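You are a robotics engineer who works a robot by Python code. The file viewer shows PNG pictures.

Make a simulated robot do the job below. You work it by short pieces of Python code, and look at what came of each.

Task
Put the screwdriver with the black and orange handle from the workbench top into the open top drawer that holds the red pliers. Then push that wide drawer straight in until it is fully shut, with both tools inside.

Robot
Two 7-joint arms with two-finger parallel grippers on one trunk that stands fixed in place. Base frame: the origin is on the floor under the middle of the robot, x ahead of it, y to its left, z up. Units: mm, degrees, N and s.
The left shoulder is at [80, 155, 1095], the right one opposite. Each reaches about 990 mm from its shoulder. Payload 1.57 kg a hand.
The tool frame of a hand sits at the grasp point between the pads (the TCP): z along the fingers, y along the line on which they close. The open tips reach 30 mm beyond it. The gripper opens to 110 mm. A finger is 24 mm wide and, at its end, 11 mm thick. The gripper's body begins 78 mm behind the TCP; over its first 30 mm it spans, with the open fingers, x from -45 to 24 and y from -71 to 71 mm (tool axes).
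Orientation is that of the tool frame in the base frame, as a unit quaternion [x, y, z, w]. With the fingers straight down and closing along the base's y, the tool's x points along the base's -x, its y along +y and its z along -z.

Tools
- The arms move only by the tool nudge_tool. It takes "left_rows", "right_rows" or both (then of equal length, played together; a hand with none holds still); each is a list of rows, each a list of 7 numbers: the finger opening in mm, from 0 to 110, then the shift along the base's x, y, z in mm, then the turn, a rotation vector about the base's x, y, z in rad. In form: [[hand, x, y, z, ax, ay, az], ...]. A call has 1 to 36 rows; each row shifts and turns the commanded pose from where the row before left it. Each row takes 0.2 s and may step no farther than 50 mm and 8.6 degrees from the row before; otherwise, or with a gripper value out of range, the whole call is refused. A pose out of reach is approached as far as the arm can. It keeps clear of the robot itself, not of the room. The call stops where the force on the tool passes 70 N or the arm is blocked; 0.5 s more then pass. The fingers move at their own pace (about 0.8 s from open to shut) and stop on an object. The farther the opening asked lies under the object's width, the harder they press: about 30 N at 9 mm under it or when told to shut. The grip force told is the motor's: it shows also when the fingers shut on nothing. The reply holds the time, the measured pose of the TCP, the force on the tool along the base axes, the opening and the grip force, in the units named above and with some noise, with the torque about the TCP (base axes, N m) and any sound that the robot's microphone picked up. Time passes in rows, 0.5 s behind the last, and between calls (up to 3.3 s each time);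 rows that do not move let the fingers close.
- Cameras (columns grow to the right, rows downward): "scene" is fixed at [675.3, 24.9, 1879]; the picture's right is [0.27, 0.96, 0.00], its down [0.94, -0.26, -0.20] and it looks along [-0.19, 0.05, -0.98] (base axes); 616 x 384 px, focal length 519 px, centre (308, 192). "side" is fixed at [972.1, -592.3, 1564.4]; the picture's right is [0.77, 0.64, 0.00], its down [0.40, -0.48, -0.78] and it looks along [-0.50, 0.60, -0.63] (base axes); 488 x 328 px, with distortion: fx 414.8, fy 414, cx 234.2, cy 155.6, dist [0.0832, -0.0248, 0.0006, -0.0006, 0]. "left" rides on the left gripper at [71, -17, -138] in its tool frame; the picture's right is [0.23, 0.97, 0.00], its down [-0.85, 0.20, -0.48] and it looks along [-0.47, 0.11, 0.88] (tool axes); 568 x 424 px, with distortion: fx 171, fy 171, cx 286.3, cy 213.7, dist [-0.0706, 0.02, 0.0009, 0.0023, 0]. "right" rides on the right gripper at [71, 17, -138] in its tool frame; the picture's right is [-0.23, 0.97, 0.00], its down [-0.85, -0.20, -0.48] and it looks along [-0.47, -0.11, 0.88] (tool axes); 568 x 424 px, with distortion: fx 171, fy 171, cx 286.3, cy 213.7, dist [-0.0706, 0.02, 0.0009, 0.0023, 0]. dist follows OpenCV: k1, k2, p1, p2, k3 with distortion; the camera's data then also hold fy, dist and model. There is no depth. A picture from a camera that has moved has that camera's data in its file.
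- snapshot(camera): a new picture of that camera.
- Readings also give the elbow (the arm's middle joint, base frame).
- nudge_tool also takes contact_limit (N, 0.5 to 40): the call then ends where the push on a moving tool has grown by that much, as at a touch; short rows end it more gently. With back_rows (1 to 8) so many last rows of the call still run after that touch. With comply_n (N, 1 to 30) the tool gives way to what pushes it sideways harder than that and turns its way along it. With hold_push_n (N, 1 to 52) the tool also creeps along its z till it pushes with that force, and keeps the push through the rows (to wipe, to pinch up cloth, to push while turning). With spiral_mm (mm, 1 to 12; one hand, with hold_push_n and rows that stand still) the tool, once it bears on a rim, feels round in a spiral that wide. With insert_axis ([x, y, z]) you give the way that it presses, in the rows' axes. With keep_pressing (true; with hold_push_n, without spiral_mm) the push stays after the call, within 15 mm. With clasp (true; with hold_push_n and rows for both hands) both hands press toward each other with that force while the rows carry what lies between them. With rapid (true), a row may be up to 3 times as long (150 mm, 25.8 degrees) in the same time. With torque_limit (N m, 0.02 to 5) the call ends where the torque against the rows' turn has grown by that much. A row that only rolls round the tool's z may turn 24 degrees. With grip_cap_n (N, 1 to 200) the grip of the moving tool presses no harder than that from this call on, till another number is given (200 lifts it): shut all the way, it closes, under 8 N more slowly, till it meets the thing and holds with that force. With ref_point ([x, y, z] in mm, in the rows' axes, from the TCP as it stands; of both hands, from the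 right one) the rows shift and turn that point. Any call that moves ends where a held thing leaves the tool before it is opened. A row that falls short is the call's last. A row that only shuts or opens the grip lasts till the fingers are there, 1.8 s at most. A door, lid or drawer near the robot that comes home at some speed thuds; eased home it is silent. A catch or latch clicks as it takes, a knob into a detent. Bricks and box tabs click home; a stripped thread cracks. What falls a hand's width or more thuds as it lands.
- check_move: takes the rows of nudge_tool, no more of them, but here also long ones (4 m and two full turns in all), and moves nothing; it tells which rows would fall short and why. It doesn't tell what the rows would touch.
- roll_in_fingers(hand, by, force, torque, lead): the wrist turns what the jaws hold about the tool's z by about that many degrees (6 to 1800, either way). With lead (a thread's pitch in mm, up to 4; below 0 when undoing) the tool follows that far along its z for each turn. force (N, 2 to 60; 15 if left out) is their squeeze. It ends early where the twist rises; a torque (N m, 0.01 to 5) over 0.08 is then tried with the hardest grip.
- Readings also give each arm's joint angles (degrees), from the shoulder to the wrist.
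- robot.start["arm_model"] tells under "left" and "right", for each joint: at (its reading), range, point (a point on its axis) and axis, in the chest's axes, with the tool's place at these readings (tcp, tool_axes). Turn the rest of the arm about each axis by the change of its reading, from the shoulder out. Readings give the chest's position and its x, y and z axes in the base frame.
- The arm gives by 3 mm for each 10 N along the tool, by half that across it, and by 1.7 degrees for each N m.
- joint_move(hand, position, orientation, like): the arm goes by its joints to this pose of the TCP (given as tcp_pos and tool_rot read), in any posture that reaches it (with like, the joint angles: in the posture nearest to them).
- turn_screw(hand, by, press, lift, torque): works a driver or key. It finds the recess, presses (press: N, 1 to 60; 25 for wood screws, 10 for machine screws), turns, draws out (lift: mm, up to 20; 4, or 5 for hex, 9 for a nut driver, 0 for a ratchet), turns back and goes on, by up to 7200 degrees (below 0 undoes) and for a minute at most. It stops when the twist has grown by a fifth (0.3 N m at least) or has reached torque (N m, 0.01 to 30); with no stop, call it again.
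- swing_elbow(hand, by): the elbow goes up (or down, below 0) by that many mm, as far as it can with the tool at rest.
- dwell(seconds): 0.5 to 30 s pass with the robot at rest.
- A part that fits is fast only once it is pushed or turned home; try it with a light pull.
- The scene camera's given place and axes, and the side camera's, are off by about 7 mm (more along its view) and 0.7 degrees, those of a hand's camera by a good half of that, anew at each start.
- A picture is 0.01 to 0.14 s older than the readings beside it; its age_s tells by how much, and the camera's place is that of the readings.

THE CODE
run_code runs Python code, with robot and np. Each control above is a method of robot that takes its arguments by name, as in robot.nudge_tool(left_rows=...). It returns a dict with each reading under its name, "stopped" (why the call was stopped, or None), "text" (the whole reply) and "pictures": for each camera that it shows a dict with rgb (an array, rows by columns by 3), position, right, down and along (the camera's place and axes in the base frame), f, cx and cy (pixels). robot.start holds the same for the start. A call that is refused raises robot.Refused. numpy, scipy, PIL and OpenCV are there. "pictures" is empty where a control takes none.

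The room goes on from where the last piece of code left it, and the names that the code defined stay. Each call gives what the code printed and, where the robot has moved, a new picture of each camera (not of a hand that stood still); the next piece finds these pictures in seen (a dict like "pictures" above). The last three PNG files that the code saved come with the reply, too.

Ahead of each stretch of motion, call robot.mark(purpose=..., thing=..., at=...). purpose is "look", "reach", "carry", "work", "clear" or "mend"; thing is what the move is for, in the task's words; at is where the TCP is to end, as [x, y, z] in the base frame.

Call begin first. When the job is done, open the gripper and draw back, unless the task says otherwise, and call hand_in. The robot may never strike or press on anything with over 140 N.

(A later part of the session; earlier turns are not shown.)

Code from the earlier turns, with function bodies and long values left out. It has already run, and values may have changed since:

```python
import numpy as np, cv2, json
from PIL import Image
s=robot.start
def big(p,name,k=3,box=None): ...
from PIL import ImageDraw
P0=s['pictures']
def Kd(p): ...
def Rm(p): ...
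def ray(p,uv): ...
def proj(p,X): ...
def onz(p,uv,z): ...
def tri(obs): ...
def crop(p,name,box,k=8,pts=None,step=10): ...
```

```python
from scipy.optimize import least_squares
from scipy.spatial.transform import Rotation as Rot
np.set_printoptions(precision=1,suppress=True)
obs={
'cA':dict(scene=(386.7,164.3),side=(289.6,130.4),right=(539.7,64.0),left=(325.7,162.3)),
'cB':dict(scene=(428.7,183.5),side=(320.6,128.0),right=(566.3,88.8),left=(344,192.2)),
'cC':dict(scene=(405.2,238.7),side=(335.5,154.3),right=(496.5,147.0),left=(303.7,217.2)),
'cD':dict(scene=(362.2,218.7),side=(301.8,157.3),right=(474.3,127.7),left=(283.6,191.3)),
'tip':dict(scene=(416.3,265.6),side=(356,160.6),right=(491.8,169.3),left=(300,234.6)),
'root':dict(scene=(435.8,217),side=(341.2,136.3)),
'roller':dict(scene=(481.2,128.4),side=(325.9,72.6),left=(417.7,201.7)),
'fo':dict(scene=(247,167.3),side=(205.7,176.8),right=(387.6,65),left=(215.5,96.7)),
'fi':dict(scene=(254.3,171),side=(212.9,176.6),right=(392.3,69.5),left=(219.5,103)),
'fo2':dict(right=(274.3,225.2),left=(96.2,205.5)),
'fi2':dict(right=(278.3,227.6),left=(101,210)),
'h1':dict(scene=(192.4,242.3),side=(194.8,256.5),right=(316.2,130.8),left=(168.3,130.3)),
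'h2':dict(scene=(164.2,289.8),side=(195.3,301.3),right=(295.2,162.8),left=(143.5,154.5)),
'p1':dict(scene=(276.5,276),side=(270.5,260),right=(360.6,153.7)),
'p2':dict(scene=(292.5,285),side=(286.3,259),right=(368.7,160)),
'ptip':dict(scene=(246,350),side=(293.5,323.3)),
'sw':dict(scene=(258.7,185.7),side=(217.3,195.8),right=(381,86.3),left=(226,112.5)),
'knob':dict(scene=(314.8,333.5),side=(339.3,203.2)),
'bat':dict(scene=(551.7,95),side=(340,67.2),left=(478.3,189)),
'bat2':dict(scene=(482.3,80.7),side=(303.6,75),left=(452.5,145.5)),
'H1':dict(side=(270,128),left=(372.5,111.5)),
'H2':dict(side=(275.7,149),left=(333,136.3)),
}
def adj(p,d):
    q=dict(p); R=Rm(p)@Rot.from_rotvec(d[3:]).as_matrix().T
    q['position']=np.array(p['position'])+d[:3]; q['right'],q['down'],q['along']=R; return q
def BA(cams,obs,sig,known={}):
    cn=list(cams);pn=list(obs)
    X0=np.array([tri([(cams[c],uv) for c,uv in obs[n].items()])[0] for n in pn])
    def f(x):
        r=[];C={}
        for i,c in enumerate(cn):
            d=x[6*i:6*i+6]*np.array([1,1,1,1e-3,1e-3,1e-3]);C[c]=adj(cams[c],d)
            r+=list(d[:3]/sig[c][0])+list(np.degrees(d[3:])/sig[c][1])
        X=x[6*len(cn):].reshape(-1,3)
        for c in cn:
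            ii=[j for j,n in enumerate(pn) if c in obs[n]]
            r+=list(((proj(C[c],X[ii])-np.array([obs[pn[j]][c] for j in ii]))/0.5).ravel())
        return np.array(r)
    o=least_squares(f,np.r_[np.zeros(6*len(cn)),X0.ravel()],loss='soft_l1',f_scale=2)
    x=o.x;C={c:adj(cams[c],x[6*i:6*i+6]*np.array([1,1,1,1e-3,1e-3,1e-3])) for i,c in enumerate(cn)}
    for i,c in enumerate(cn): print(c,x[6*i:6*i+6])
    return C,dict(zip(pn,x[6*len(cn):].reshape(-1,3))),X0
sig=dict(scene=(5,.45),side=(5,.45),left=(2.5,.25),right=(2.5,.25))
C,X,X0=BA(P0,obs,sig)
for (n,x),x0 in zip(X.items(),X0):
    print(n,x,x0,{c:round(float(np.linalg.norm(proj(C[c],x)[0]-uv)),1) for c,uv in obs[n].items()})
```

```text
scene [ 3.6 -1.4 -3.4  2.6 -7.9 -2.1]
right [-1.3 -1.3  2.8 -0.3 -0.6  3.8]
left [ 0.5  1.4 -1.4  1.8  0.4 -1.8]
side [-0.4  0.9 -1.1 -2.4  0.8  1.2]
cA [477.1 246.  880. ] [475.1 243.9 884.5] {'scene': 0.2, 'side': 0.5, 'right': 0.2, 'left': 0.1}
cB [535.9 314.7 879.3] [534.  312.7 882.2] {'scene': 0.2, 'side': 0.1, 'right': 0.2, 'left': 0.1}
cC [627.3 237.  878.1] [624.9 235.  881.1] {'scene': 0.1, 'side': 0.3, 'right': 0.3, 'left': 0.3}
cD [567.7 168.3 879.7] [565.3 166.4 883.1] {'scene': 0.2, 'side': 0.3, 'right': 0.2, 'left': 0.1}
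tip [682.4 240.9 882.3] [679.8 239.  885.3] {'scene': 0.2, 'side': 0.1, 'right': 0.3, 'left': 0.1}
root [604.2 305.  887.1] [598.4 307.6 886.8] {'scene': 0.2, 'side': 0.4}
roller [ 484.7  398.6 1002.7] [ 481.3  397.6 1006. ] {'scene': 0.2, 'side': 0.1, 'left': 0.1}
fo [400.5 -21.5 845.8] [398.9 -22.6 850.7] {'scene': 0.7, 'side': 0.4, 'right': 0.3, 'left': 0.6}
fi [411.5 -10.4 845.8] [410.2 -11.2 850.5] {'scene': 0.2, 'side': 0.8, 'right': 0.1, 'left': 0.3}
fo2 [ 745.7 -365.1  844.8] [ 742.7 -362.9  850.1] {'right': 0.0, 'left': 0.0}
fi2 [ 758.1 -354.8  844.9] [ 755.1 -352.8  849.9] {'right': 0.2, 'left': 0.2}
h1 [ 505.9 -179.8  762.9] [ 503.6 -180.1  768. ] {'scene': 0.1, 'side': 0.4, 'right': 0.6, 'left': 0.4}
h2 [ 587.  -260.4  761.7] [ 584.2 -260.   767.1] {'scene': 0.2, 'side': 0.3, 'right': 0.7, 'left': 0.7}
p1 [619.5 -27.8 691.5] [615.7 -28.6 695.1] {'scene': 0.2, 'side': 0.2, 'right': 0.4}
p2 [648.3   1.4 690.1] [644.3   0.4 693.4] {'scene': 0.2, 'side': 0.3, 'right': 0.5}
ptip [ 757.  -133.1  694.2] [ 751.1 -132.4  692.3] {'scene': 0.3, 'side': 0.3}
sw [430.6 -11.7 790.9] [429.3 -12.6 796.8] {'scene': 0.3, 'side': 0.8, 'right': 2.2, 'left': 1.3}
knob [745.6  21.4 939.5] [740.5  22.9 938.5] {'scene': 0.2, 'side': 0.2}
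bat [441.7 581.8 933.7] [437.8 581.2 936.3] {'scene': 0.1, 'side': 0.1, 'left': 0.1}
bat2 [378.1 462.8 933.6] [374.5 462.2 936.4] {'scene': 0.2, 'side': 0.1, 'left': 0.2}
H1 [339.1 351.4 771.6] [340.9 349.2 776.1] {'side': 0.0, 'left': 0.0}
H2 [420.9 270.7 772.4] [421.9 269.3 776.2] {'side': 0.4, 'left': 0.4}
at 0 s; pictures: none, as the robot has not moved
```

```python
a=X['fo2']-X['fo'];a[2]=0;a/=np.linalg.norm(a);n=np.array([-a[1],a[0],0]);ez=np.array([0,0,1.])
print(a*1000,n*1000,np.degrees(np.arctan2(a[1],a[0])))
def an(p): return np.array([p@a,p@n,p[2]])
def W(A,N,Z): return a*A+n*N+ez*Z
for k,v in X.items(): print(k,an(v))
S=C['scene'];D=C['side']
for nm,uv,z in [('butt',(454.3,167.8),897),('bl',(443.7,173.5),896),('br',(461,179),896),('ml',(438.5,188),895),('mr',(455.5,194),895),('nl',(435,202),893),('nr',(447,206.5),893),('root',(436.2,216.5),892),('root',(436.2,216.5),888)]:
    p=onz(S,uv,z);print(nm,p,an(p),proj(D,p),proj(C['left'],p),proj(C['right'],p))
print('edge')
for c,uv in [(S,(347.5,234)),(S,(267,383)),(S,(414,113)),(D,(305,190)),(D,(352,326)),(C['left'],(279,186.5)),(C['left'],(440,95)),(C['left'],(212,226))]:
    print(an(onz(c,uv,879)))
print('crank',[an(tri([(S,(294.5,322.5)),(D,(322,196))])[0])])
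print('switch',[an(tri([(S,(282,352.5)),(D,(328.5,239))])[0])])
print('floor',an(onz(D,(225,222),685)),an(onz(D,(310,216.5),685)),an(onz(S,(265,198),685)),an(onz(S,(343,242),685)),an(onz(S,(157,372),685)),an(onz(S,(261,196),685)))
print('trunk')
for u1,u2 in [((167,105),(66.7,164)),((240,104),(157,160))]: print(tri([(S,u1),(D,u2)]))
```

```text
[ 708.7 -705.5    0. ] [705.5 708.7   0. ] -44.87075622078685
cA [164.5 510.9 880. ]
cB [157.8 601.1 879.3]
cC [277.4 610.5 878.1]
cD [283.6 519.7 879.7]
tip [313.7 652.2 882.3]
root [213.  642.4 887.1]
roller [  62.3  624.4 1002.7]
fo [299.1 267.3 845.8]
fi [299.  282.9 845.8]
fo2 [786.1 267.3 844.8]
fi2 [787.6 283.4 844.9]
h1 [485.4 229.5 762.9]
h2 [599.7 229.6 761.7]
p1 [458.7 417.3 691.5]
p2 [458.4 458.3 690.1]
ptip [630.3 439.7 694.2]
sw [313.4 295.5 790.9]
knob [513.3 541.2 939.5]
bat [-97.5 723.9 933.7]
bat2 [-58.6 594.7 933.6]
H1 [ -7.6 488.3 771.6]
H2 [107.3 488.8 772.4]
butt [522.5 367.1 897. ] [111.3 628.8 897. ] [[326.6 113.3]] [[368.5 194.6]] [[649.4  56.8]]
bl [527.6 344.  896. ] [131.2 616.  896. ] [[324.  117.6]] [[358.7 194.2]] [[617.   70.4]]
br [547.  372.8 896. ] [124.6 650.1 896. ] [[335.  115.7]] [[366.1 203.8]] [[633.7  76.8]]
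ml [552.  325.4 895. ] [161.6 620.1 895. ] [[328.2 123.8]] [[347.6 201.5]] [[583.4  94.2]]
mr [572.1 353.3 895. ] [156.2 654.  895. ] [[339.4 122. ]] [[354.7 210.8]] [[596.8 100.9]]
nl [576.1 310.8 893. ] [189.  626.7 893. ] [[333.1 129.8]] [[338.3 208.4]] [[559.6 112.5]]
nr [590.7 330.3 893. ] [185.6 650.8 893. ] [[341.3 128.6]] [[343.3 214.9]] [[567.8 117.3]]
root [603.4 304.4 892. ] [212.9 641.5 892. ] [[340.8 134.8]] [[332. 217.]] [[545.3 128.4]]
root [603.1 305.6 888. ] [211.9 642.1 888. ] [[340.7 135.7]] [[332.1 216.2]] [[543.2 128.2]]
edge
[323.8 509.3 879. ]
[635.4 510.8 879. ]
[ 42.2 509.9 879. ]
[405.7 499.6 879. ]
[744.6 502.2 879. ]
[286.7 503.5 879. ]
[-90.8 510.1 879. ]
[507.5 499.6 879. ]
crank [array([513.2, 501.2, 963.9])]
switch [array([573.1, 507.4, 900.4])]
floor [313.9 312.8 685. ] [315.5 555.1 685. ] [316.3 304.  685. ] [317.6 511.7 685. ] [766.1 292.6 685. ] [316.8 293.5 685. ]
trunk
(array([ 183.8, -198. ,  870.8]), [67.5, 67.5])
(array([228.2, -16. , 801.8]), [20.0, 20.0])
at 0 s; pictures: none, as the robot has not moved
```

```python
from scipy.interpolate import CubicSpline
from scipy.spatial.transform import Slerp
from math import comb
Rdown=Rot.from_quat([0,1,0,0])
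def yawR(deg): return Rot.from_euler('z',deg,degrees=True)*Rdown
def ease(t): return (1-np.cos(np.pi*np.clip(t,0,1)))/2
def bez(ctrl,N,prof=ease):
    ctrl=np.array(ctrl,float);m=len(ctrl)-1;t=np.linspace(0,1,600)
    B=sum(comb(m,i)*((1-t)**(m-i)*t**i)[:,None]*ctrl[i] for i in range(m+1))
    L=np.r_[0,np.cumsum(np.linalg.norm(np.diff(B,axis=0),axis=1))]
    sN=prof(np.linspace(0,1,N+1))*L[-1]
    return np.array([np.interp(sN,L,B[:,k]) for k in range(3)]).T
def mkrows(Pp,R0,R1,g0,g1,rspan=(0,1)):
    N=len(Pp)-1;t=np.linspace(0,1,N+1);e=ease((t-rspan[0])/(rspan[1]-rspan[0]))
    rv=(R1*R0.inv()).as_rotvec()
    return [[float(g1),*map(float,Pp[i+1]-Pp[i]),*map(float,rv*(e[i+1]-e[i]))] for i in range(N)]
def show(r,h):
    print('stopped',r['stopped'])
    for k in ['tcp_pos','tool_rot','force','ft_torque','grip_width','finger_force','joint angles','elbow']: print(h,k,list(np.ravel(r[h+'_'+k]).tolist()))
    print('an',an(np.array(r[h+'_tcp_pos'])))
pL=np.array(s['left_tcp_pos']);RL=Rot.from_quat(s['left_tool_rot'])
hov=W(163,636,985);Rg=yawR(-38.4)
Pp=bez([pL,[hov[0],hov[1],1110],hov],10)
rows=mkrows(Pp,RL,Rg,110,66,(0,.9))
print(np.array(rows))
print(robot.check_move(left_rows=rows)['text'])
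robot.mark(purpose='reach',thing='screwdriver with the black and orange handle',at=hov.tolist())
r=robot.nudge_tool(left_rows=rows);show(r,'left');cL=hov.copy();cRL=Rg
```

```text
[[ 66.    2.6   6.1  -1.    0.   -0.   -0. ]
 [ 66.    7.4  17.6  -3.2   0.   -0.   -0.1]
 [ 66.   11.5  27.2  -6.5   0.   -0.   -0.1]
 [ 66.   14.1  33.5 -11.4   0.   -0.   -0.1]
 [ 66.   14.8  35.1 -18.2   0.   -0.   -0.1]
 [ 66.   12.8  30.4 -26.2   0.   -0.   -0.1]
 [ 66.    8.3  19.7 -31.3   0.   -0.   -0.1]
 [ 66.    3.5   8.4 -28.8   0.   -0.   -0.1]
 [ 66.    0.8   2.  -19.3   0.   -0.   -0. ]
 [ 66.    0.1   0.1  -6.7   0.   -0.   -0. ]]
every row is in reach
stopped None
left tcp_pos [563.5, 336.3, 984.2]
left tool_rot [0.329, 0.944, 0.002, -0.002]
left force [-1.0, 0.0, -0.4]
left ft_torque [0.01, 0.0, 0.0]
left grip_width [65.9]
left finger_force [0.0]
left joint angles [14.4, 25.4, -4.7, 101.2, -8.9, 50.7, -51.5]
left elbow [278.4, 260.2, 1421.4]
an [162.1 635.9 984.2]
at 3 s; pictures: scene, left, side
```

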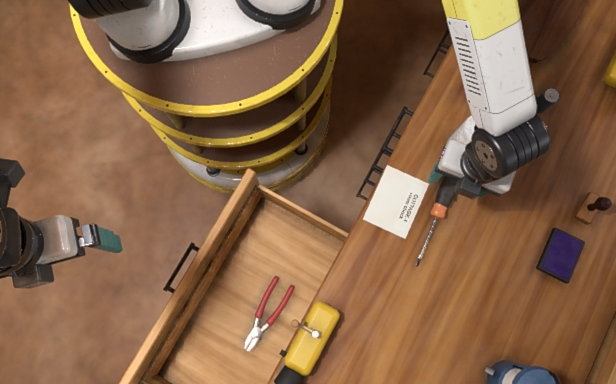

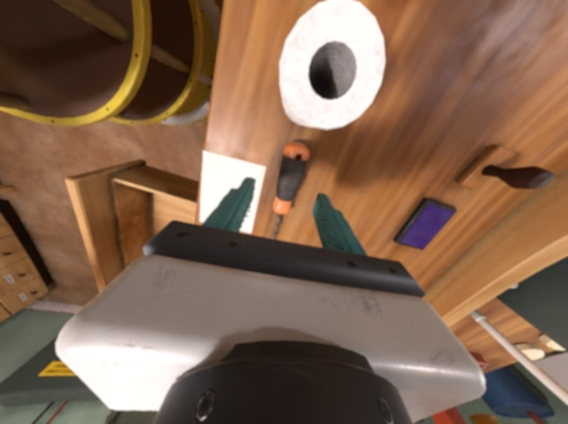

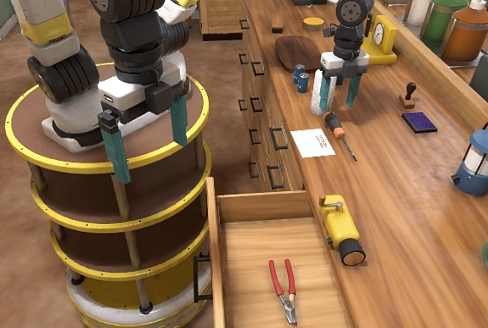

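```python
P1=dict(seen);L1=P1['left']
pts=proj(L1,[X['cA'],X['cB'],X['roller'],X['root'],X['fo'],W(111.3,628.8,897),W(161.6,620,895),W(156.2,654,895),W(163,636,895)])
crop(L1,'a.png',(185,30,385,250),6,pts)
tp=np.array(r['left_tcp_pos']);Rt=Rot.from_quat(r['left_tool_rot'])
tips=[tp+Rt.apply([x,y,30]) for x in(-12,12) for y in(-33,-44,33,44)]
crop(P1['side'],'b.png',(280,40,400,170),9,proj(D,tips))
print(L1['position'])
```

```text
[ 497.5  368.4 1124.4]
at 3 s; pictures: a.png, b.png
```

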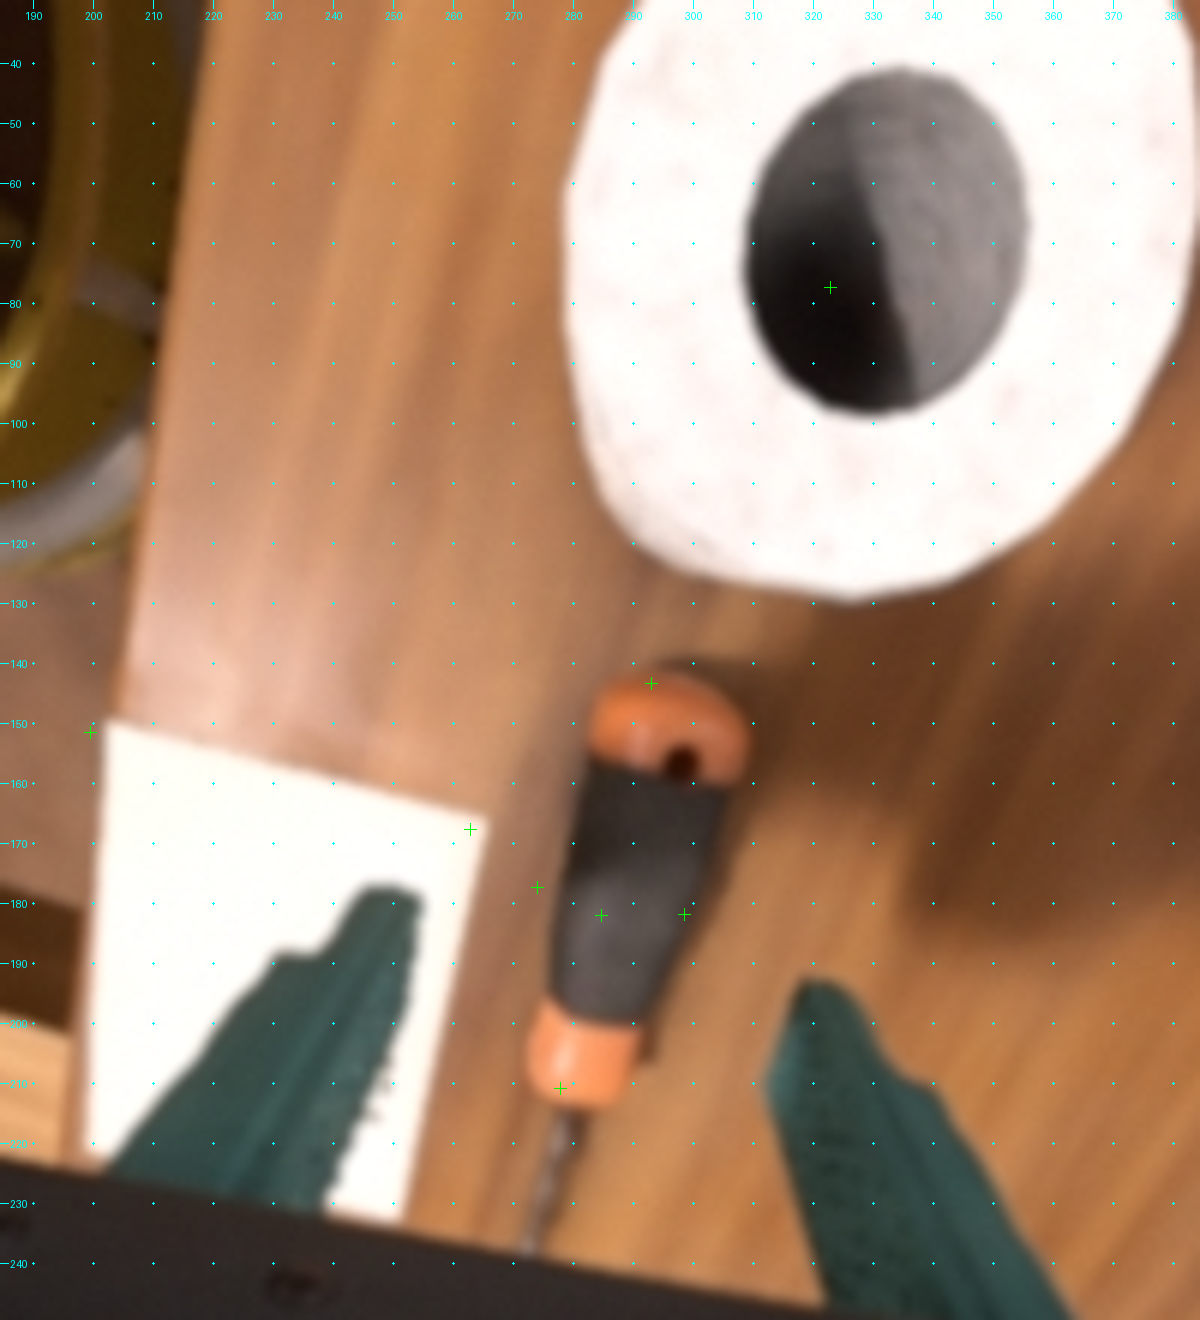

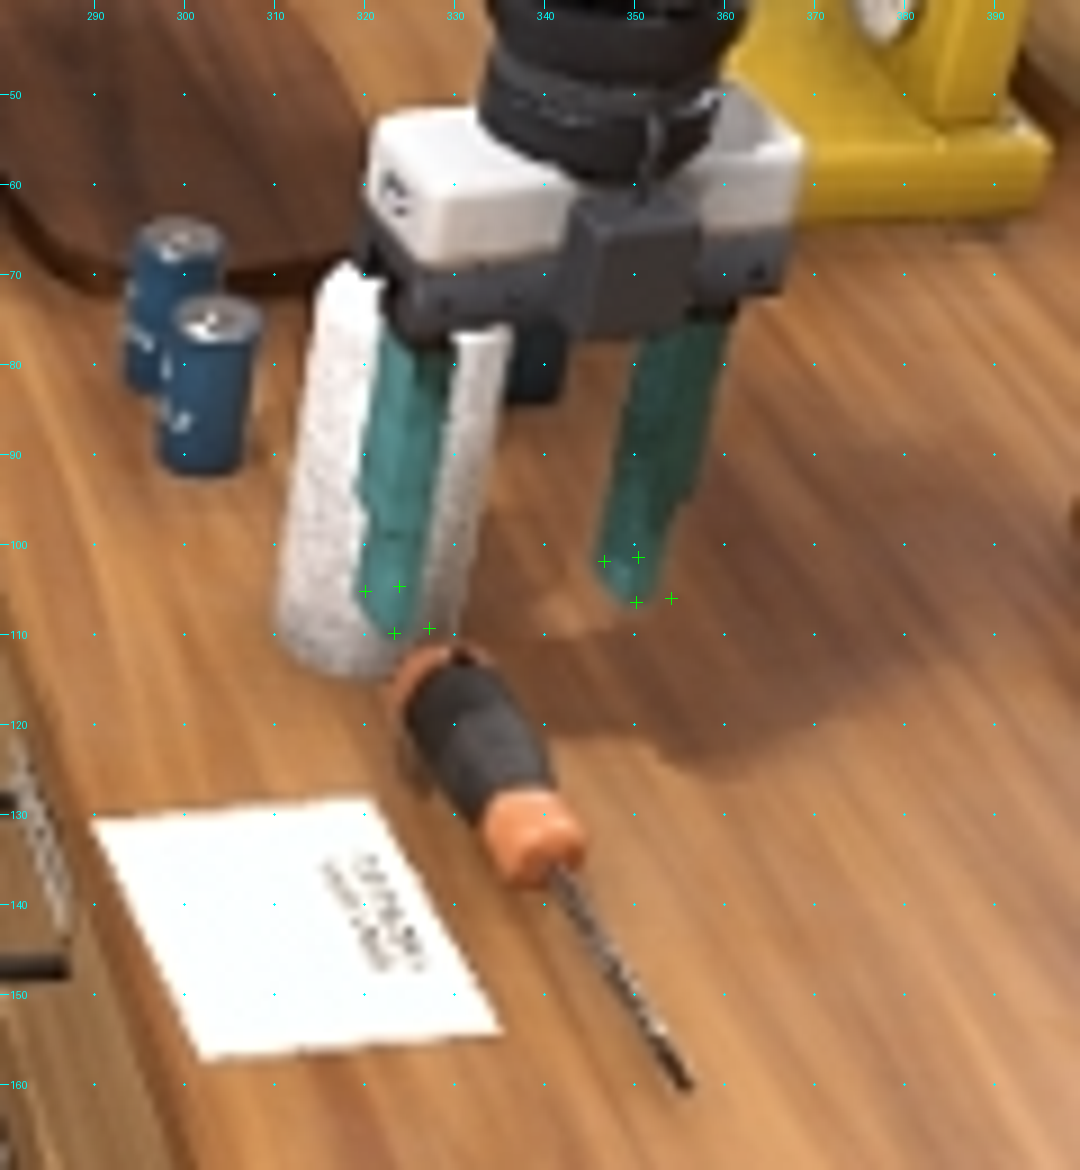

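```python
print(proj(L1,[tp+Rt.apply([x,y,30]) for x in(-12,-9,9,12) for y in(-33,33)]))
t0=np.array(s['left_tcp_pos']);R0=Rot.from_quat(s['left_tool_rot'])
print(proj(P0['left'],[t0+R0.apply([x,y,30]) for x in(-12,-9,9,12) for y in(-55,55)]))
print(Rt.inv().apply(L1['position']-tp),R0.inv().apply(P0['left']['position']-t0))
obs2={k:dict(v) for k,v in obs.items()}
obs2['cA']['L1']=(202.2,149.4);obs2['cB']['L1']=(265.7,165.9);obs2['roller']['L1']=(331.8,71.5)
obs2['hole']=dict(scene=(455.7,174.4),side=(330.8,112.3),L1=(298,156.7))
del obs2['sw']
cams=dict(P0);cams['L1']=L1
toolR=dict(left=R0,L1=Rt,right=Rot.from_quat(s['right_tool_rot']))
grp=dict(scene=0,side=1,left=2,L1=2,right=3)
tr0=np.array(s['right_tcp_pos'])
known=[('side',tp+Rt.apply([0,-38,30]),(322.6,107.6),1.),('side',tp+Rt.apply([0,38,30]),(349,104.2),1.)]
def camadj(p,d,TR=None):
    d=d*np.array([1,1,1,1e-3,1e-3,1e-3])
    if TR is not None: d=np.r_[TR.apply(d[:3]),TR.apply(d[3:])]
    return adj(p,d)
def BA2(cams,obs,known):
    pn=list(obs);X0=np.array([tri([(cams[c],uv) for c,uv in obs[k].items()])[0] for k in pn])
    sg=[(5,.45),(5,.45),(2.5,.25),(2.5,.25)]
    def cs(x): return {c:camadj(cams[c],x[6*grp[c]:6*grp[c]+6],toolR.get(c)) for c in cams}
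    def f(x):
        r=[];C=cs(x)
        for i in range(4): r+=list(x[6*i:6*i+3]/sg[i][0])+list(np.degrees(x[6*i+3:6*i+6]*1e-3)/sg[i][1])
        Xx=x[24:].reshape(-1,3)
        for c in cams:
            ii=[j for j,k in enumerate(pn) if c in obs[k]]
            r+=list(((proj(C[c],Xx[ii])-np.array([obs[pn[j]][c] for j in ii]))/0.4).ravel())
        for c,p,uv,sd in known: r+=list((proj(C[c],p)[0]-uv)/sd)
        return np.array(r)
    x=least_squares(f,np.r_[np.zeros(24),X0.ravel()],loss='soft_l1',f_scale=2).x
    print(x[:24].reshape(4,6));return cs(x),dict(zip(pn,x[24:].reshape(-1,3))),x[:24].reshape(4,6)
C2,X2,dC=BA2(cams,obs2,known)
for k,x in X2.items(): print(k,an(x),{c:round(float(np.linalg.norm(proj(C2[c],x)[0]-uv)),1) for c,uv in obs2[k].items()})
print(proj(C2['L1'],[tp+Rt.apply([x,y,30]) for x in(-12,-9,9,12) for y in(-33,33)]))
for uv in [(282.7,155),(307.5,160),(277.7,177),(300.5,182),(272.5,203),(290.5,206),(279,215),(273,238)]: print(uv,an(onz(C2['L1'],uv,893)))
```

```text
[[253.  201.9]
 [310.8 213.9]
 [253.4 199.5]
 [311.6 211.6]
 [255.8 184. ]
 [316.5 197.3]
 [256.2 181.3]
 [317.4 194.8]]
[[234.7 197.5]
 [331.6 217.7]
 [234.9 194.9]
 [332.5 215.4]
 [236.6 178.9]
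 [338.3 201.3]
 [236.9 176.1]
 [339.3 198.8]]
[  72.4  -15.5 -139.9] [  70.4  -17.6 -138.5]
[[  6.9  -4.4   1.8   7.6 -10.   -3.2]
 [  4.3  -2.5   1.6  -0.8  -2.6   0.6]
 [ -3.6   1.5   0.8  -7.   -0.4   0.8]
 [ -0.5  -0.6  -1.9  -0.7  -4.9  -2.6]]
cA [164.3 516.9 876.7] {'scene': 0.2, 'side': 0.7, 'right': 0.2, 'left': 0.4, 'L1': 0.2}
cB [157.9 607.6 876.6] {'scene': 0.1, 'side': 0.1, 'right': 0.1, 'left': 0.2, 'L1': 0.0}
cC [278.5 616.8 876.1] {'scene': 0.2, 'side': 0.2, 'right': 0.3, 'left': 0.4}
cD [284.8 525.2 877.6] {'scene': 0.3, 'side': 0.3, 'right': 0.2, 'left': 0.2}
tip [315.1 658.7 880.6] {'scene': 0.2, 'side': 0.1, 'right': 0.2, 'left': 0.2}
root [213.5 649.1 885.1] {'scene': 0.2, 'side': 0.3}
roller [  61.   631.  1000.8] {'scene': 0.2, 'side': 0.1, 'left': 0.4, 'L1': 0.1}
fo [300.4 271.2 843.2] {'scene': 0.6, 'side': 0.4, 'right': 0.5, 'left': 0.4}
fi [300.2 286.9 843.3] {'scene': 0.3, 'side': 0.9, 'right': 0.1, 'left': 0.5}
fo2 [790.5 271.4 840.6] {'right': 0.1, 'left': 0.0}
fi2 [792.  287.7 840.8] {'right': 0.1, 'left': 0.1}
h1 [487.6 233.5 759. ] {'scene': 0.0, 'side': 0.3, 'right': 0.6, 'left': 0.4}
h2 [602.6 233.5 757.5] {'scene': 0.2, 'side': 0.4, 'right': 0.7, 'left': 0.7}
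p1 [460.7 423.  687.5] {'scene': 0.1, 'side': 0.2, 'right': 0.3}
p2 [460.5 464.3 686.1] {'scene': 0.2, 'side': 0.2, 'right': 0.4}
ptip [633.6 445.3 690.2] {'scene': 0.3, 'side': 0.3}
knob [516.3 546.4 938.5] {'scene': 0.2, 'side': 0.2}
bat [-100.6  731.8  931.8] {'scene': 0.3, 'side': 0.2, 'left': 0.2}
bat2 [-61.5 601.3 930.7] {'scene': 0.3, 'side': 0.1, 'left': 0.2}
H1 [ -9.6 493.9 767.2] {'side': 0.1, 'left': 0.1}
H2 [106.8 494.3 768.8] {'side': 0.3, 'left': 0.3}
hole [126.1 642.3 907.9] {'scene': 0.2, 'side': 0.2, 'L1': 0.3}
[[250.9 198.8]
 [309.5 210.8]
 [251.2 196.3]
 [310.3 208.5]
 [253.6 180.4]
 [315.2 193.8]
 [254.  177.6]
 [316.1 191.2]]
(282.7, 155) [132.8 624.9 893. ]
(307.5, 160) [128.  657.9 893. ]
(277.7, 177) [163.  628.1 893. ]
(300.5, 182) [159.2 660.4 893. ]
(272.5, 203) [203.  633.2 893. ]
(290.5, 206) [198.9 660.1 893. ]
(279, 215) [219.2 648.7 893. ]
(273, 238) [264.  653.1 893. ]
at 3 s; pictures: none, as the robot has not moved
```

```python
g=W(163,641.5,912.5)
Pp=bez([cL,W(163,641.5,960),g],6)
rows=mkrows(Pp,cRL,cRL,66,66)+[[66,0,0,0,0,0,0],[20,0,0,0,0,0,0],[20,0,0,0,0,0,0]]
robot.mark(purpose='reach',thing='screwdriver with the black and orange handle',at=g.tolist())
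r=robot.nudge_tool(left_rows=rows);show(r,'left');cL=g.copy();print(r['text'][-300:])
```

```text
stopped None
left tcp_pos [567.3, 338.9, 915.2]
left tool_rot [0.329, 0.944, 0.001, -0.001]
left force [-0.8, 0.5, 1.0]
left ft_torque [0.03, 0.01, 0.02]
left grip_width [32.9]
left finger_force [30.5]
left joint angles [15.7, 32.0, -4.9, 103.3, -9.3, 41.8, -51.4]
left elbow [310.1, 272.4, 1391.3]
an [162.9 640.4 915.2]
right_finger_force: 0.0
right_joint angles: [7.6, 11.1, -1.4, 92.3, -9.1, 75.2, -6.7]
right_elbow: [191.5, -230.3, 1467.3]
left joints allow a turn about the tool's z of: [160.0, -280.0]
chest position: [83.9, 0.0, 1095.7]
chest axes: [[1.0, 0.0, -0.0031], [0.0, 1.0, -0.0002], [0.0031, 0.0002, 1.0]]
at 6 s; pictures: scene, left, side
```

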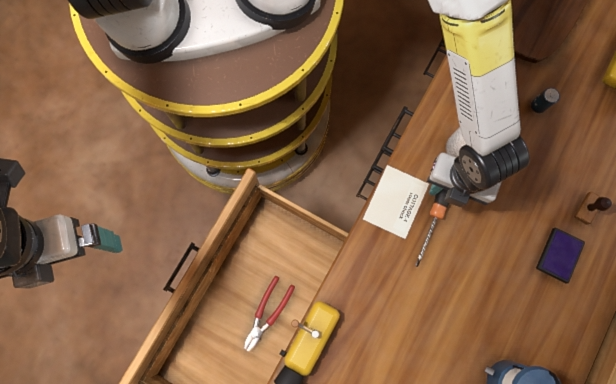

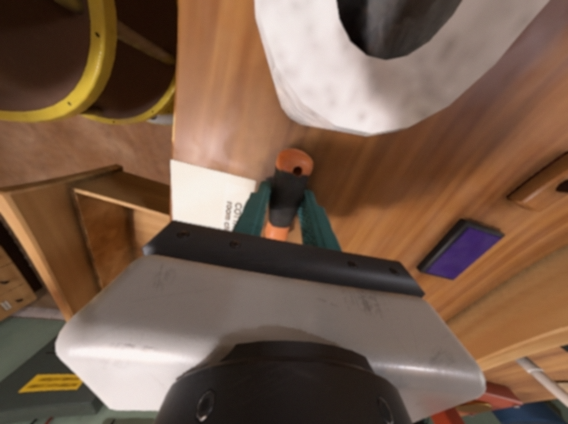

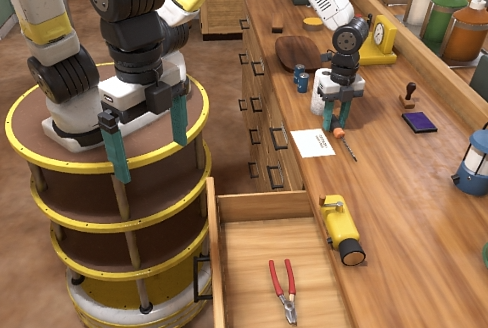

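```python
P2=dict(seen);rg=r
crop(P2['side'],'a.png',(280,60,400,170),9)
crop(P2['left'],'b.png',(220,120,360,260),7)
over=W(405,383,790);Rp=yawR(-44.9)
Pp=bez([cL,W(170,641,1010),W(260,560,1040),W(405,383,1040),W(405,383,960),over],18)
print(np.array([an(p) for p in Pp]))
rows=mkrows(Pp,cRL,Rp,20,20,(.2,.7))
print(max(np.linalg.norm(x[1:4]) for x in rows))
print(robot.check_move(left_rows=rows+[[20,0,0,-70,0,0,0]])['text'])
```

```text
[[ 163.   641.5  912.5]
 [ 163.4  641.4  916.7]
 [ 165.3  640.4  929.2]
 [ 171.3  635.8  948.3]
 [ 184.4  624.3  970. ]
 [ 205.   604.5  989.3]
 [ 231.1  577.9 1003.4]
 [ 261.   546.4 1011.8]
 [ 292.8  511.8 1013.9]
 [ 325.   475.9 1008.5]
 [ 355.4  441.3  993.2]
 [ 380.1  412.6  965.6]
 [ 395.2  394.8  928.3]
 [ 401.9  386.8  889.8]
 [ 404.2  384.   855.5]
 [ 404.9  383.2  827.5]
 [ 405.   383.   806.9]
 [ 405.   383.   794.3]
 [ 405.   383.   790. ]]
48.55527782638837
every row is in reach
at 6 s; pictures: scene, side, a.png, b.png
```

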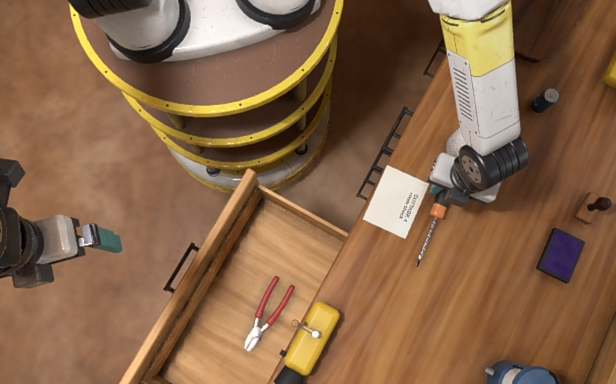

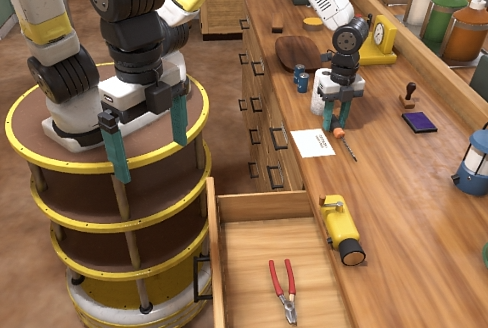

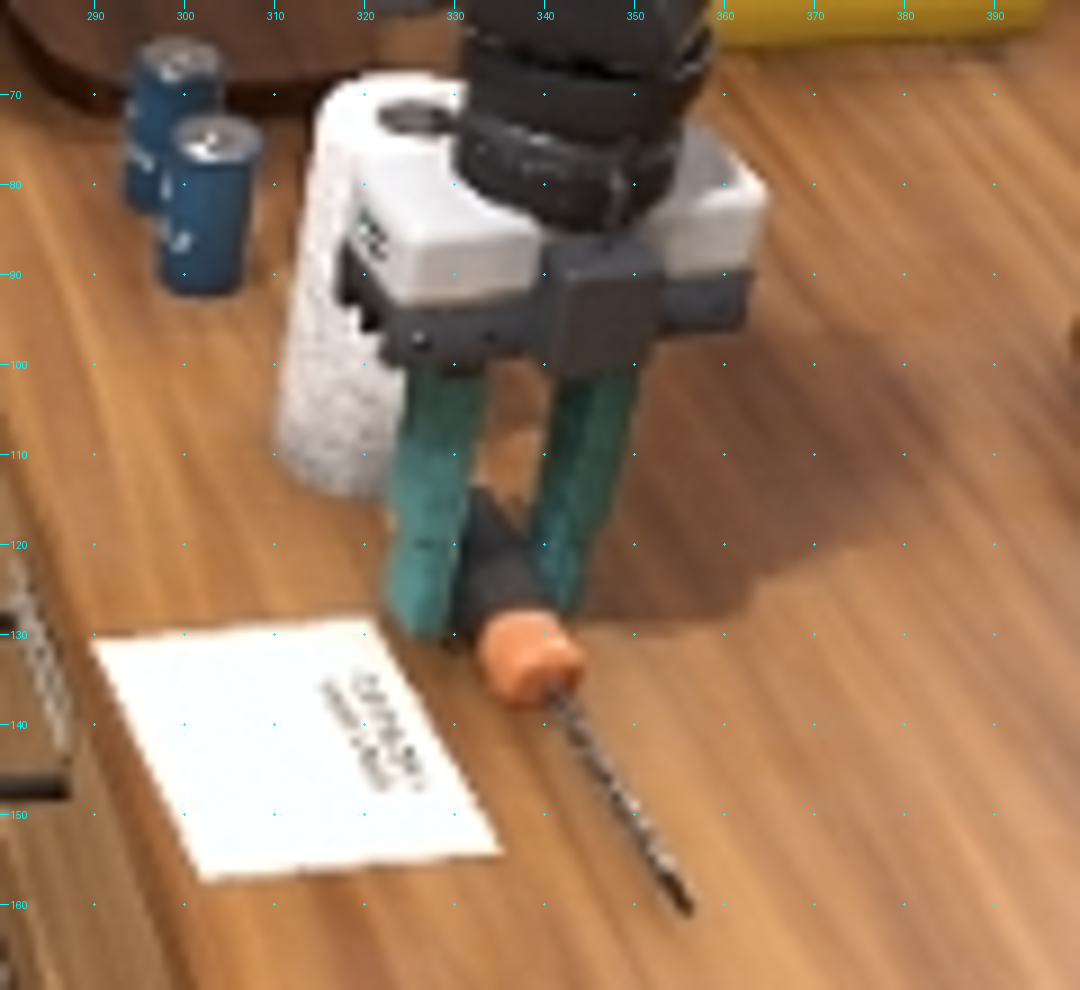

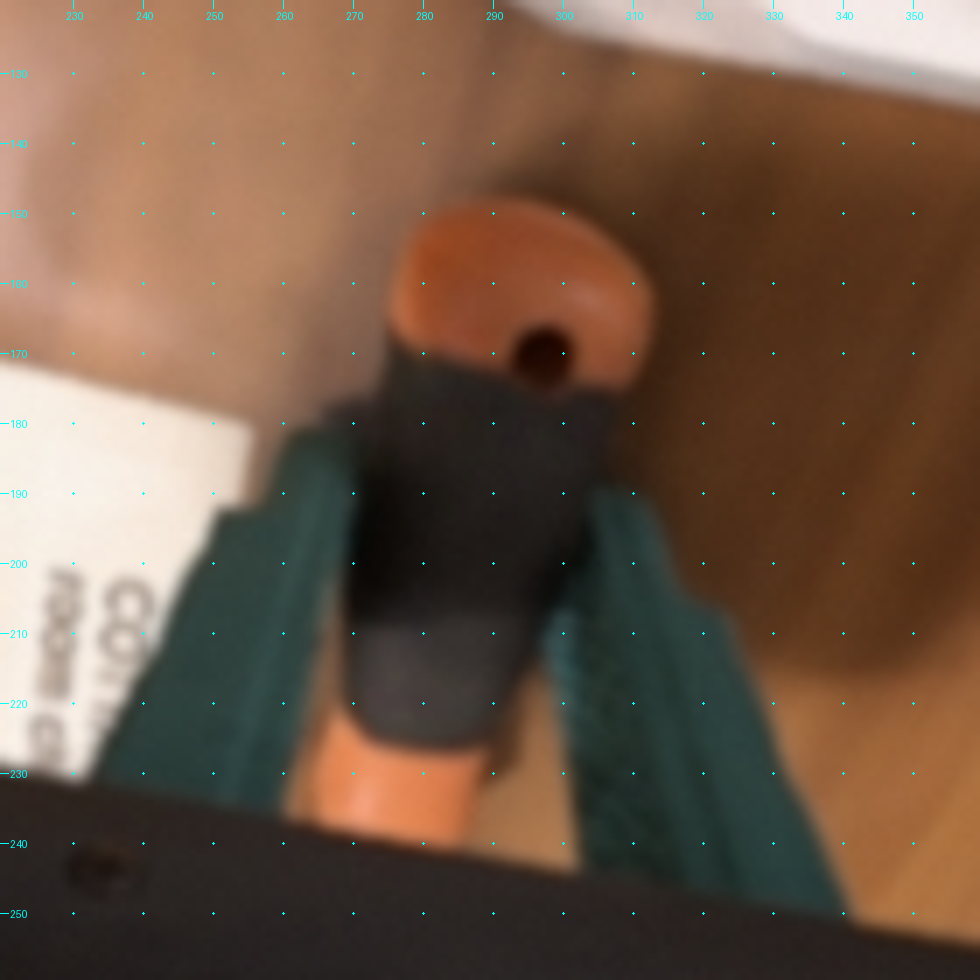

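```python
robot.mark(purpose='carry',thing='screwdriver with the black and orange handle',at=W(405,383,718).tolist())
r=robot.nudge_tool(left_rows=rows);show(r,'left');cL=over.copy();cRL=Rp
```

```text
stopped None
left tcp_pos [554.5, -14.6, 789.9]
left tool_rot [0.38, 0.925, 0.001, -0.001]
left force [-0.3, -0.5, -1.0]
left ft_torque [0.05, 0.01, 0.02]
left grip_width [32.9]
left finger_force [29.8]
left joint angles [-19.5, 50.5, -1.4, 106.6, -17.2, 26.7, -10.5]
left elbow [386.7, 81.8, 1326.8]
an [403.3 380.9 789.9]
at 10 s; pictures: scene, left, side
```

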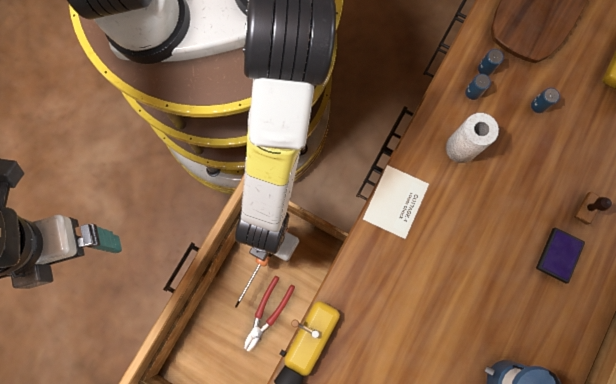

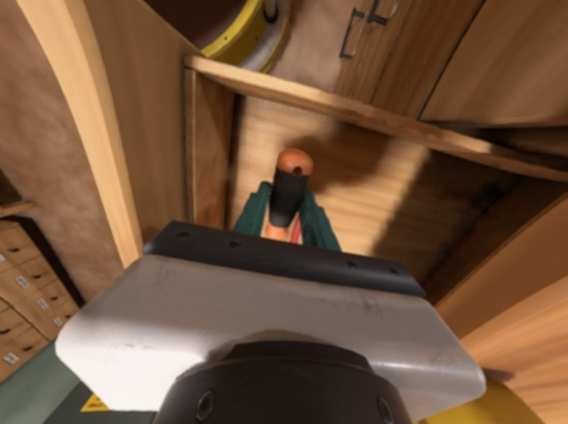

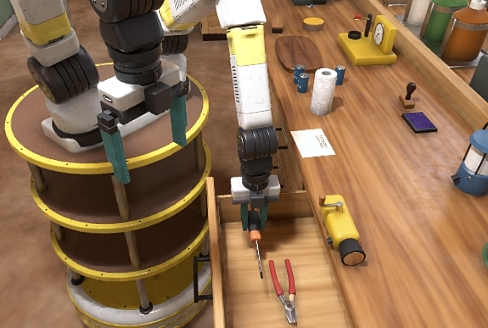

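```python
P3=dict(seen)
r=robot.nudge_tool(left_rows=[[20,0,0,dz,0,0,0] for dz in(-8,-17,-17,-10,-4)]);show(r,'left')
if not r['stopped']:
    r=robot.nudge_tool(left_rows=[[20,0,0,-3,0,0,0]]*8,contact_limit=3);show(r,'left')
```

```text
stopped None
left tcp_pos [554.6, -14.2, 734.9]
left tool_rot [0.38, 0.925, 0.001, -0.001]
left force [0.7, -0.1, -1.5]
left ft_torque [0.0, 0.03, -0.03]
left grip_width [32.9]
left finger_force [29.9]
left joint angles [-19.7, 57.5, -2.7, 104.7, -17.9, 21.5, -9.8]
left elbow [412.1, 68.3, 1292.4]
an [403.1 381.2 734.9]
stopped stopped in row 7 (left hand): the force on the tool changed by as much as was asked; the commanded pose now lies on the row's line, as far along as the tool got
left tcp_pos [555.9, -15.1, 719.4]
left tool_rot [0.38, 0.925, 0.001, -0.001]
left force [-0.7, -0.6, 0.0]
left ft_torque [0.01, 0.02, 0.02]
left grip_width [32.9]
left finger_force [29.9]
left joint angles [-19.5, 59.7, -3.0, 103.6, -18.1, 20.3, -9.7]
left elbow [419.5, 66.3, 1277.9]
an [404.6 381.5 719.4]
at 13 s; pictures: scene, left, side
```

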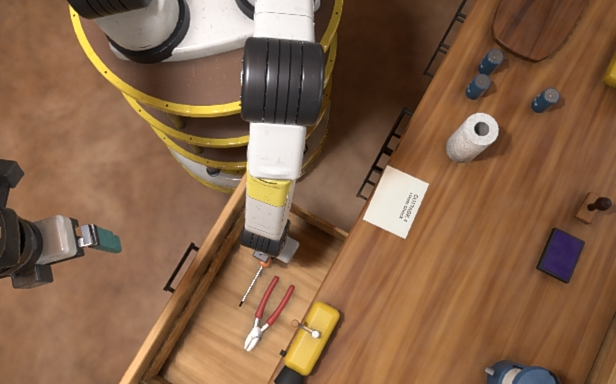

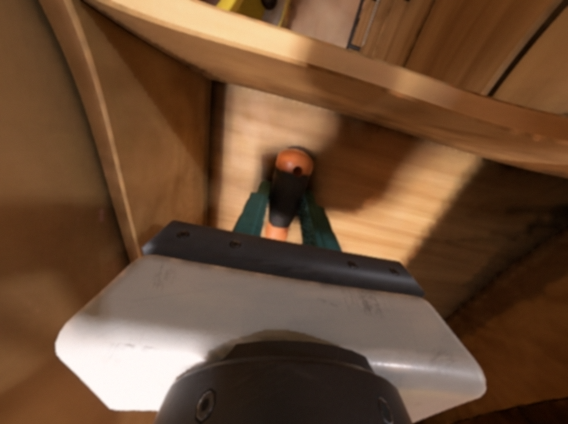

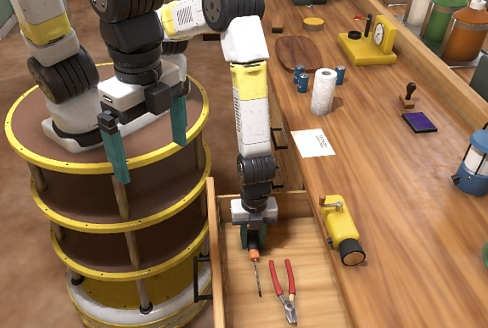

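```python
cL=np.array(r['left_tcp_pos']);up=W(290,410,1040)
Pp=bez([cL,cL+[0,0,170],cL+[0,0,260],up],13)
rows=[[52,0,0,0,0,0,0]]*2+mkrows(Pp,cRL,cRL,52,52)
robot.mark(purpose='clear',thing='screwdriver with the black and orange handle',at=up.tolist())
r=robot.nudge_tool(left_rows=rows);show(r,'left');cL=up
th=np.radians(60);dpush=n*np.sin(th)-ez*np.cos(th)
ty=-a;Rpush=Rot.from_matrix(np.array([np.cross(ty,dpush),ty,dpush]).T)
pR=np.array(r['right_tcp_pos']);RR=Rot.from_quat(r['right_tool_rot'])
pre=W(544,269-5-22,798)-30*dpush
print(an(pR),an(pre))
PpR=bez([pR,W(555,150,980),W(544,170,830),pre],16)
rowsR=mkrows(PpR,RR,Rpush,0,0,(0,.95))
print(max(np.linalg.norm(x[1:4]) for x in rowsR),max(np.degrees(np.linalg.norm(x[4:])) for x in rowsR))
c=robot.check_move(right_rows=rowsR+[[0,*(n*30).tolist(),0,0,0]]*10);print(c)
```

```text
stopped None
left tcp_pos [496.3, 85.2, 1038.6]
left tool_rot [0.38, 0.925, 0.001, -0.001]
left force [-0.4, -0.1, 0.5]
left ft_torque [0.0, 0.02, 0.02]
left grip_width [51.6]
left finger_force [0.0]
left joint angles [-11.4, 14.2, 2.3, 116.1, -12.0, 52.3, -23.7]
left elbow [212.4, 187.2, 1464.3]
an [ 291.6  410.5 1038.6]
[ 578.4  185.5 1168.7] [544. 216. 813.]
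36.308194515669946 7.617113420524356
{'stopped': None, 'text': 'every row is in reach', 'every row is in reach': '', 'pictures': {}}
at 17 s; pictures: scene, left, side
```

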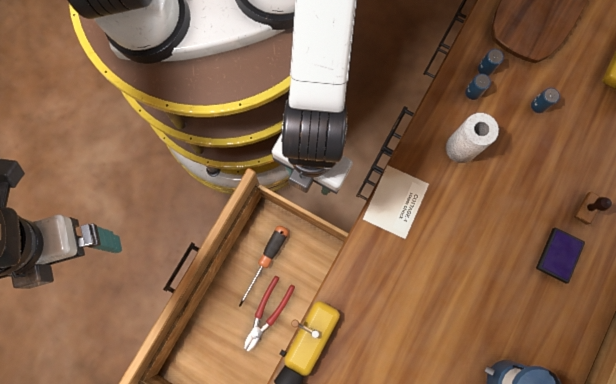

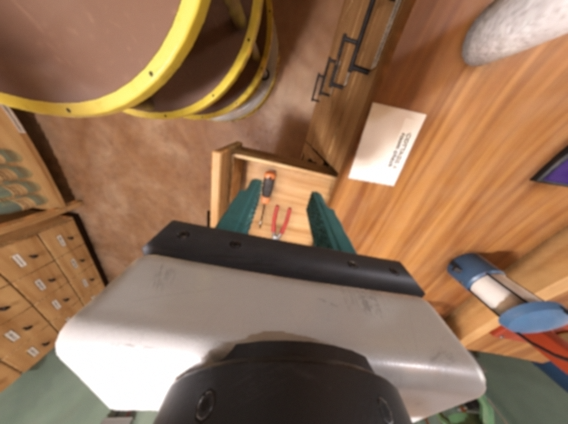

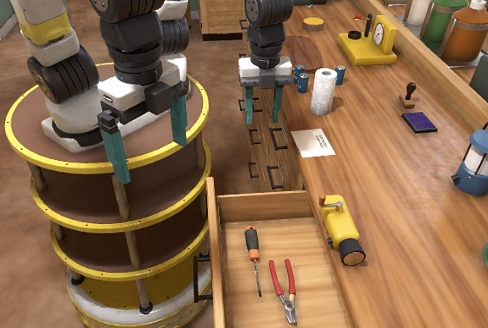

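```python
P4=dict(seen)
robot.mark(purpose='reach',thing='wide top drawer',at=pre.tolist())
r=robot.nudge_tool(right_rows=rowsR);show(r,'right');cR=pre.copy()
```

```text
stopped None
right tcp_pos [535.9, -232.4, 813.1]
right tool_rot [-0.334, 0.799, 0.193, 0.462]
right force [-0.4, 0.5, 0.5]
right ft_torque [0.06, -0.01, -0.01]
right grip_width [0.1]
right finger_force [20.9]
right joint angles [81.1, 67.4, 49.8, 125.1, 66.8, 9.5, -170.1]
right elbow [167.9, -531.2, 1162.3]
an [543.8 213.4 813.1]
at 22 s; pictures: scene, right, side
```

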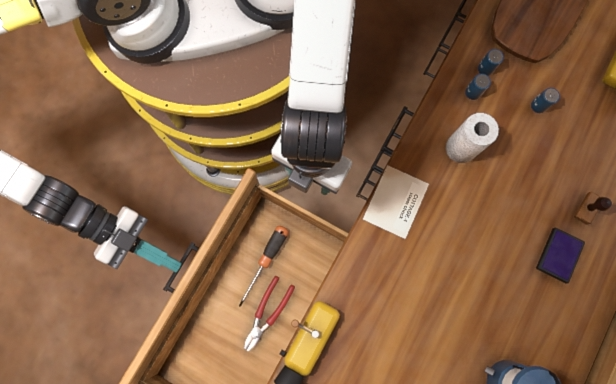

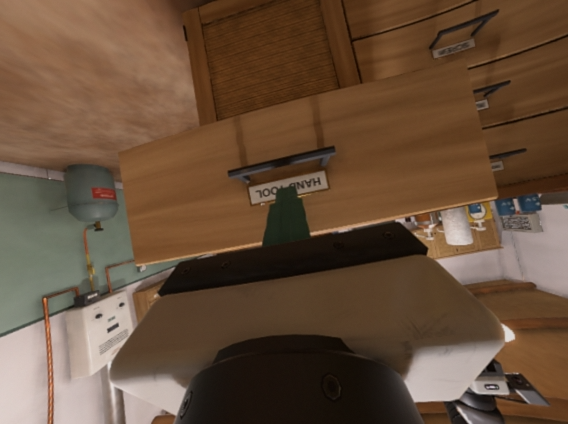

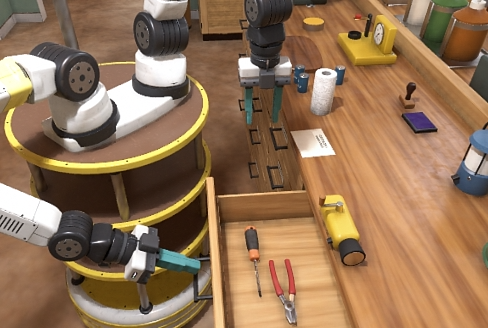

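```python
P5=dict(seen);Rr=Rot.from_quat(r['right_tool_rot']);R5=camadj(P5['right'],dC[3],Rr)
def onn(p,uv,N):
    o,v=ray(p,uv);return an(o+v*(N-o@n)/(v@n))
for uv in [(248,186),(326,171),(250,206),(328,189),(119,152),(135,265),(497,197),(467,61)]: print(uv,onn(R5,uv,269),onn(P5['right'],uv,269))
print(robot.check_move(right_rows=[[0,*(n*10).tolist(),0,0,0]]*31)['text'])
crop(P5['right'],'a.png',(200,120,360,250),7)
crop(P5['side'],'b.png',(120,200,260,328),8)
```

```text
(248, 186) [591.9 269.  772.3] [591.3 269.  770. ]
(326, 171) [492.  269.  775.3] [491.9 269.  773.2]
(250, 206) [594.2 269.  798.1] [593.5 269.  795.7]
(328, 189) [494.2 269.  797.5] [494.1 269.  795.3]
(119, 152) [781.  269.  675.8] [780.3 269.  673. ]
(135, 265) [783.3 269.  846.5] [781.9 269.  843.5]
(497, 197) [306.6 269.  845.9] [308.5 269.  843.6]
(467, 61) [304.2 269.  681.2] [305. 269. 680.]
every row is in reach
at 22 s; pictures: scene, side, a.png, b.png
```

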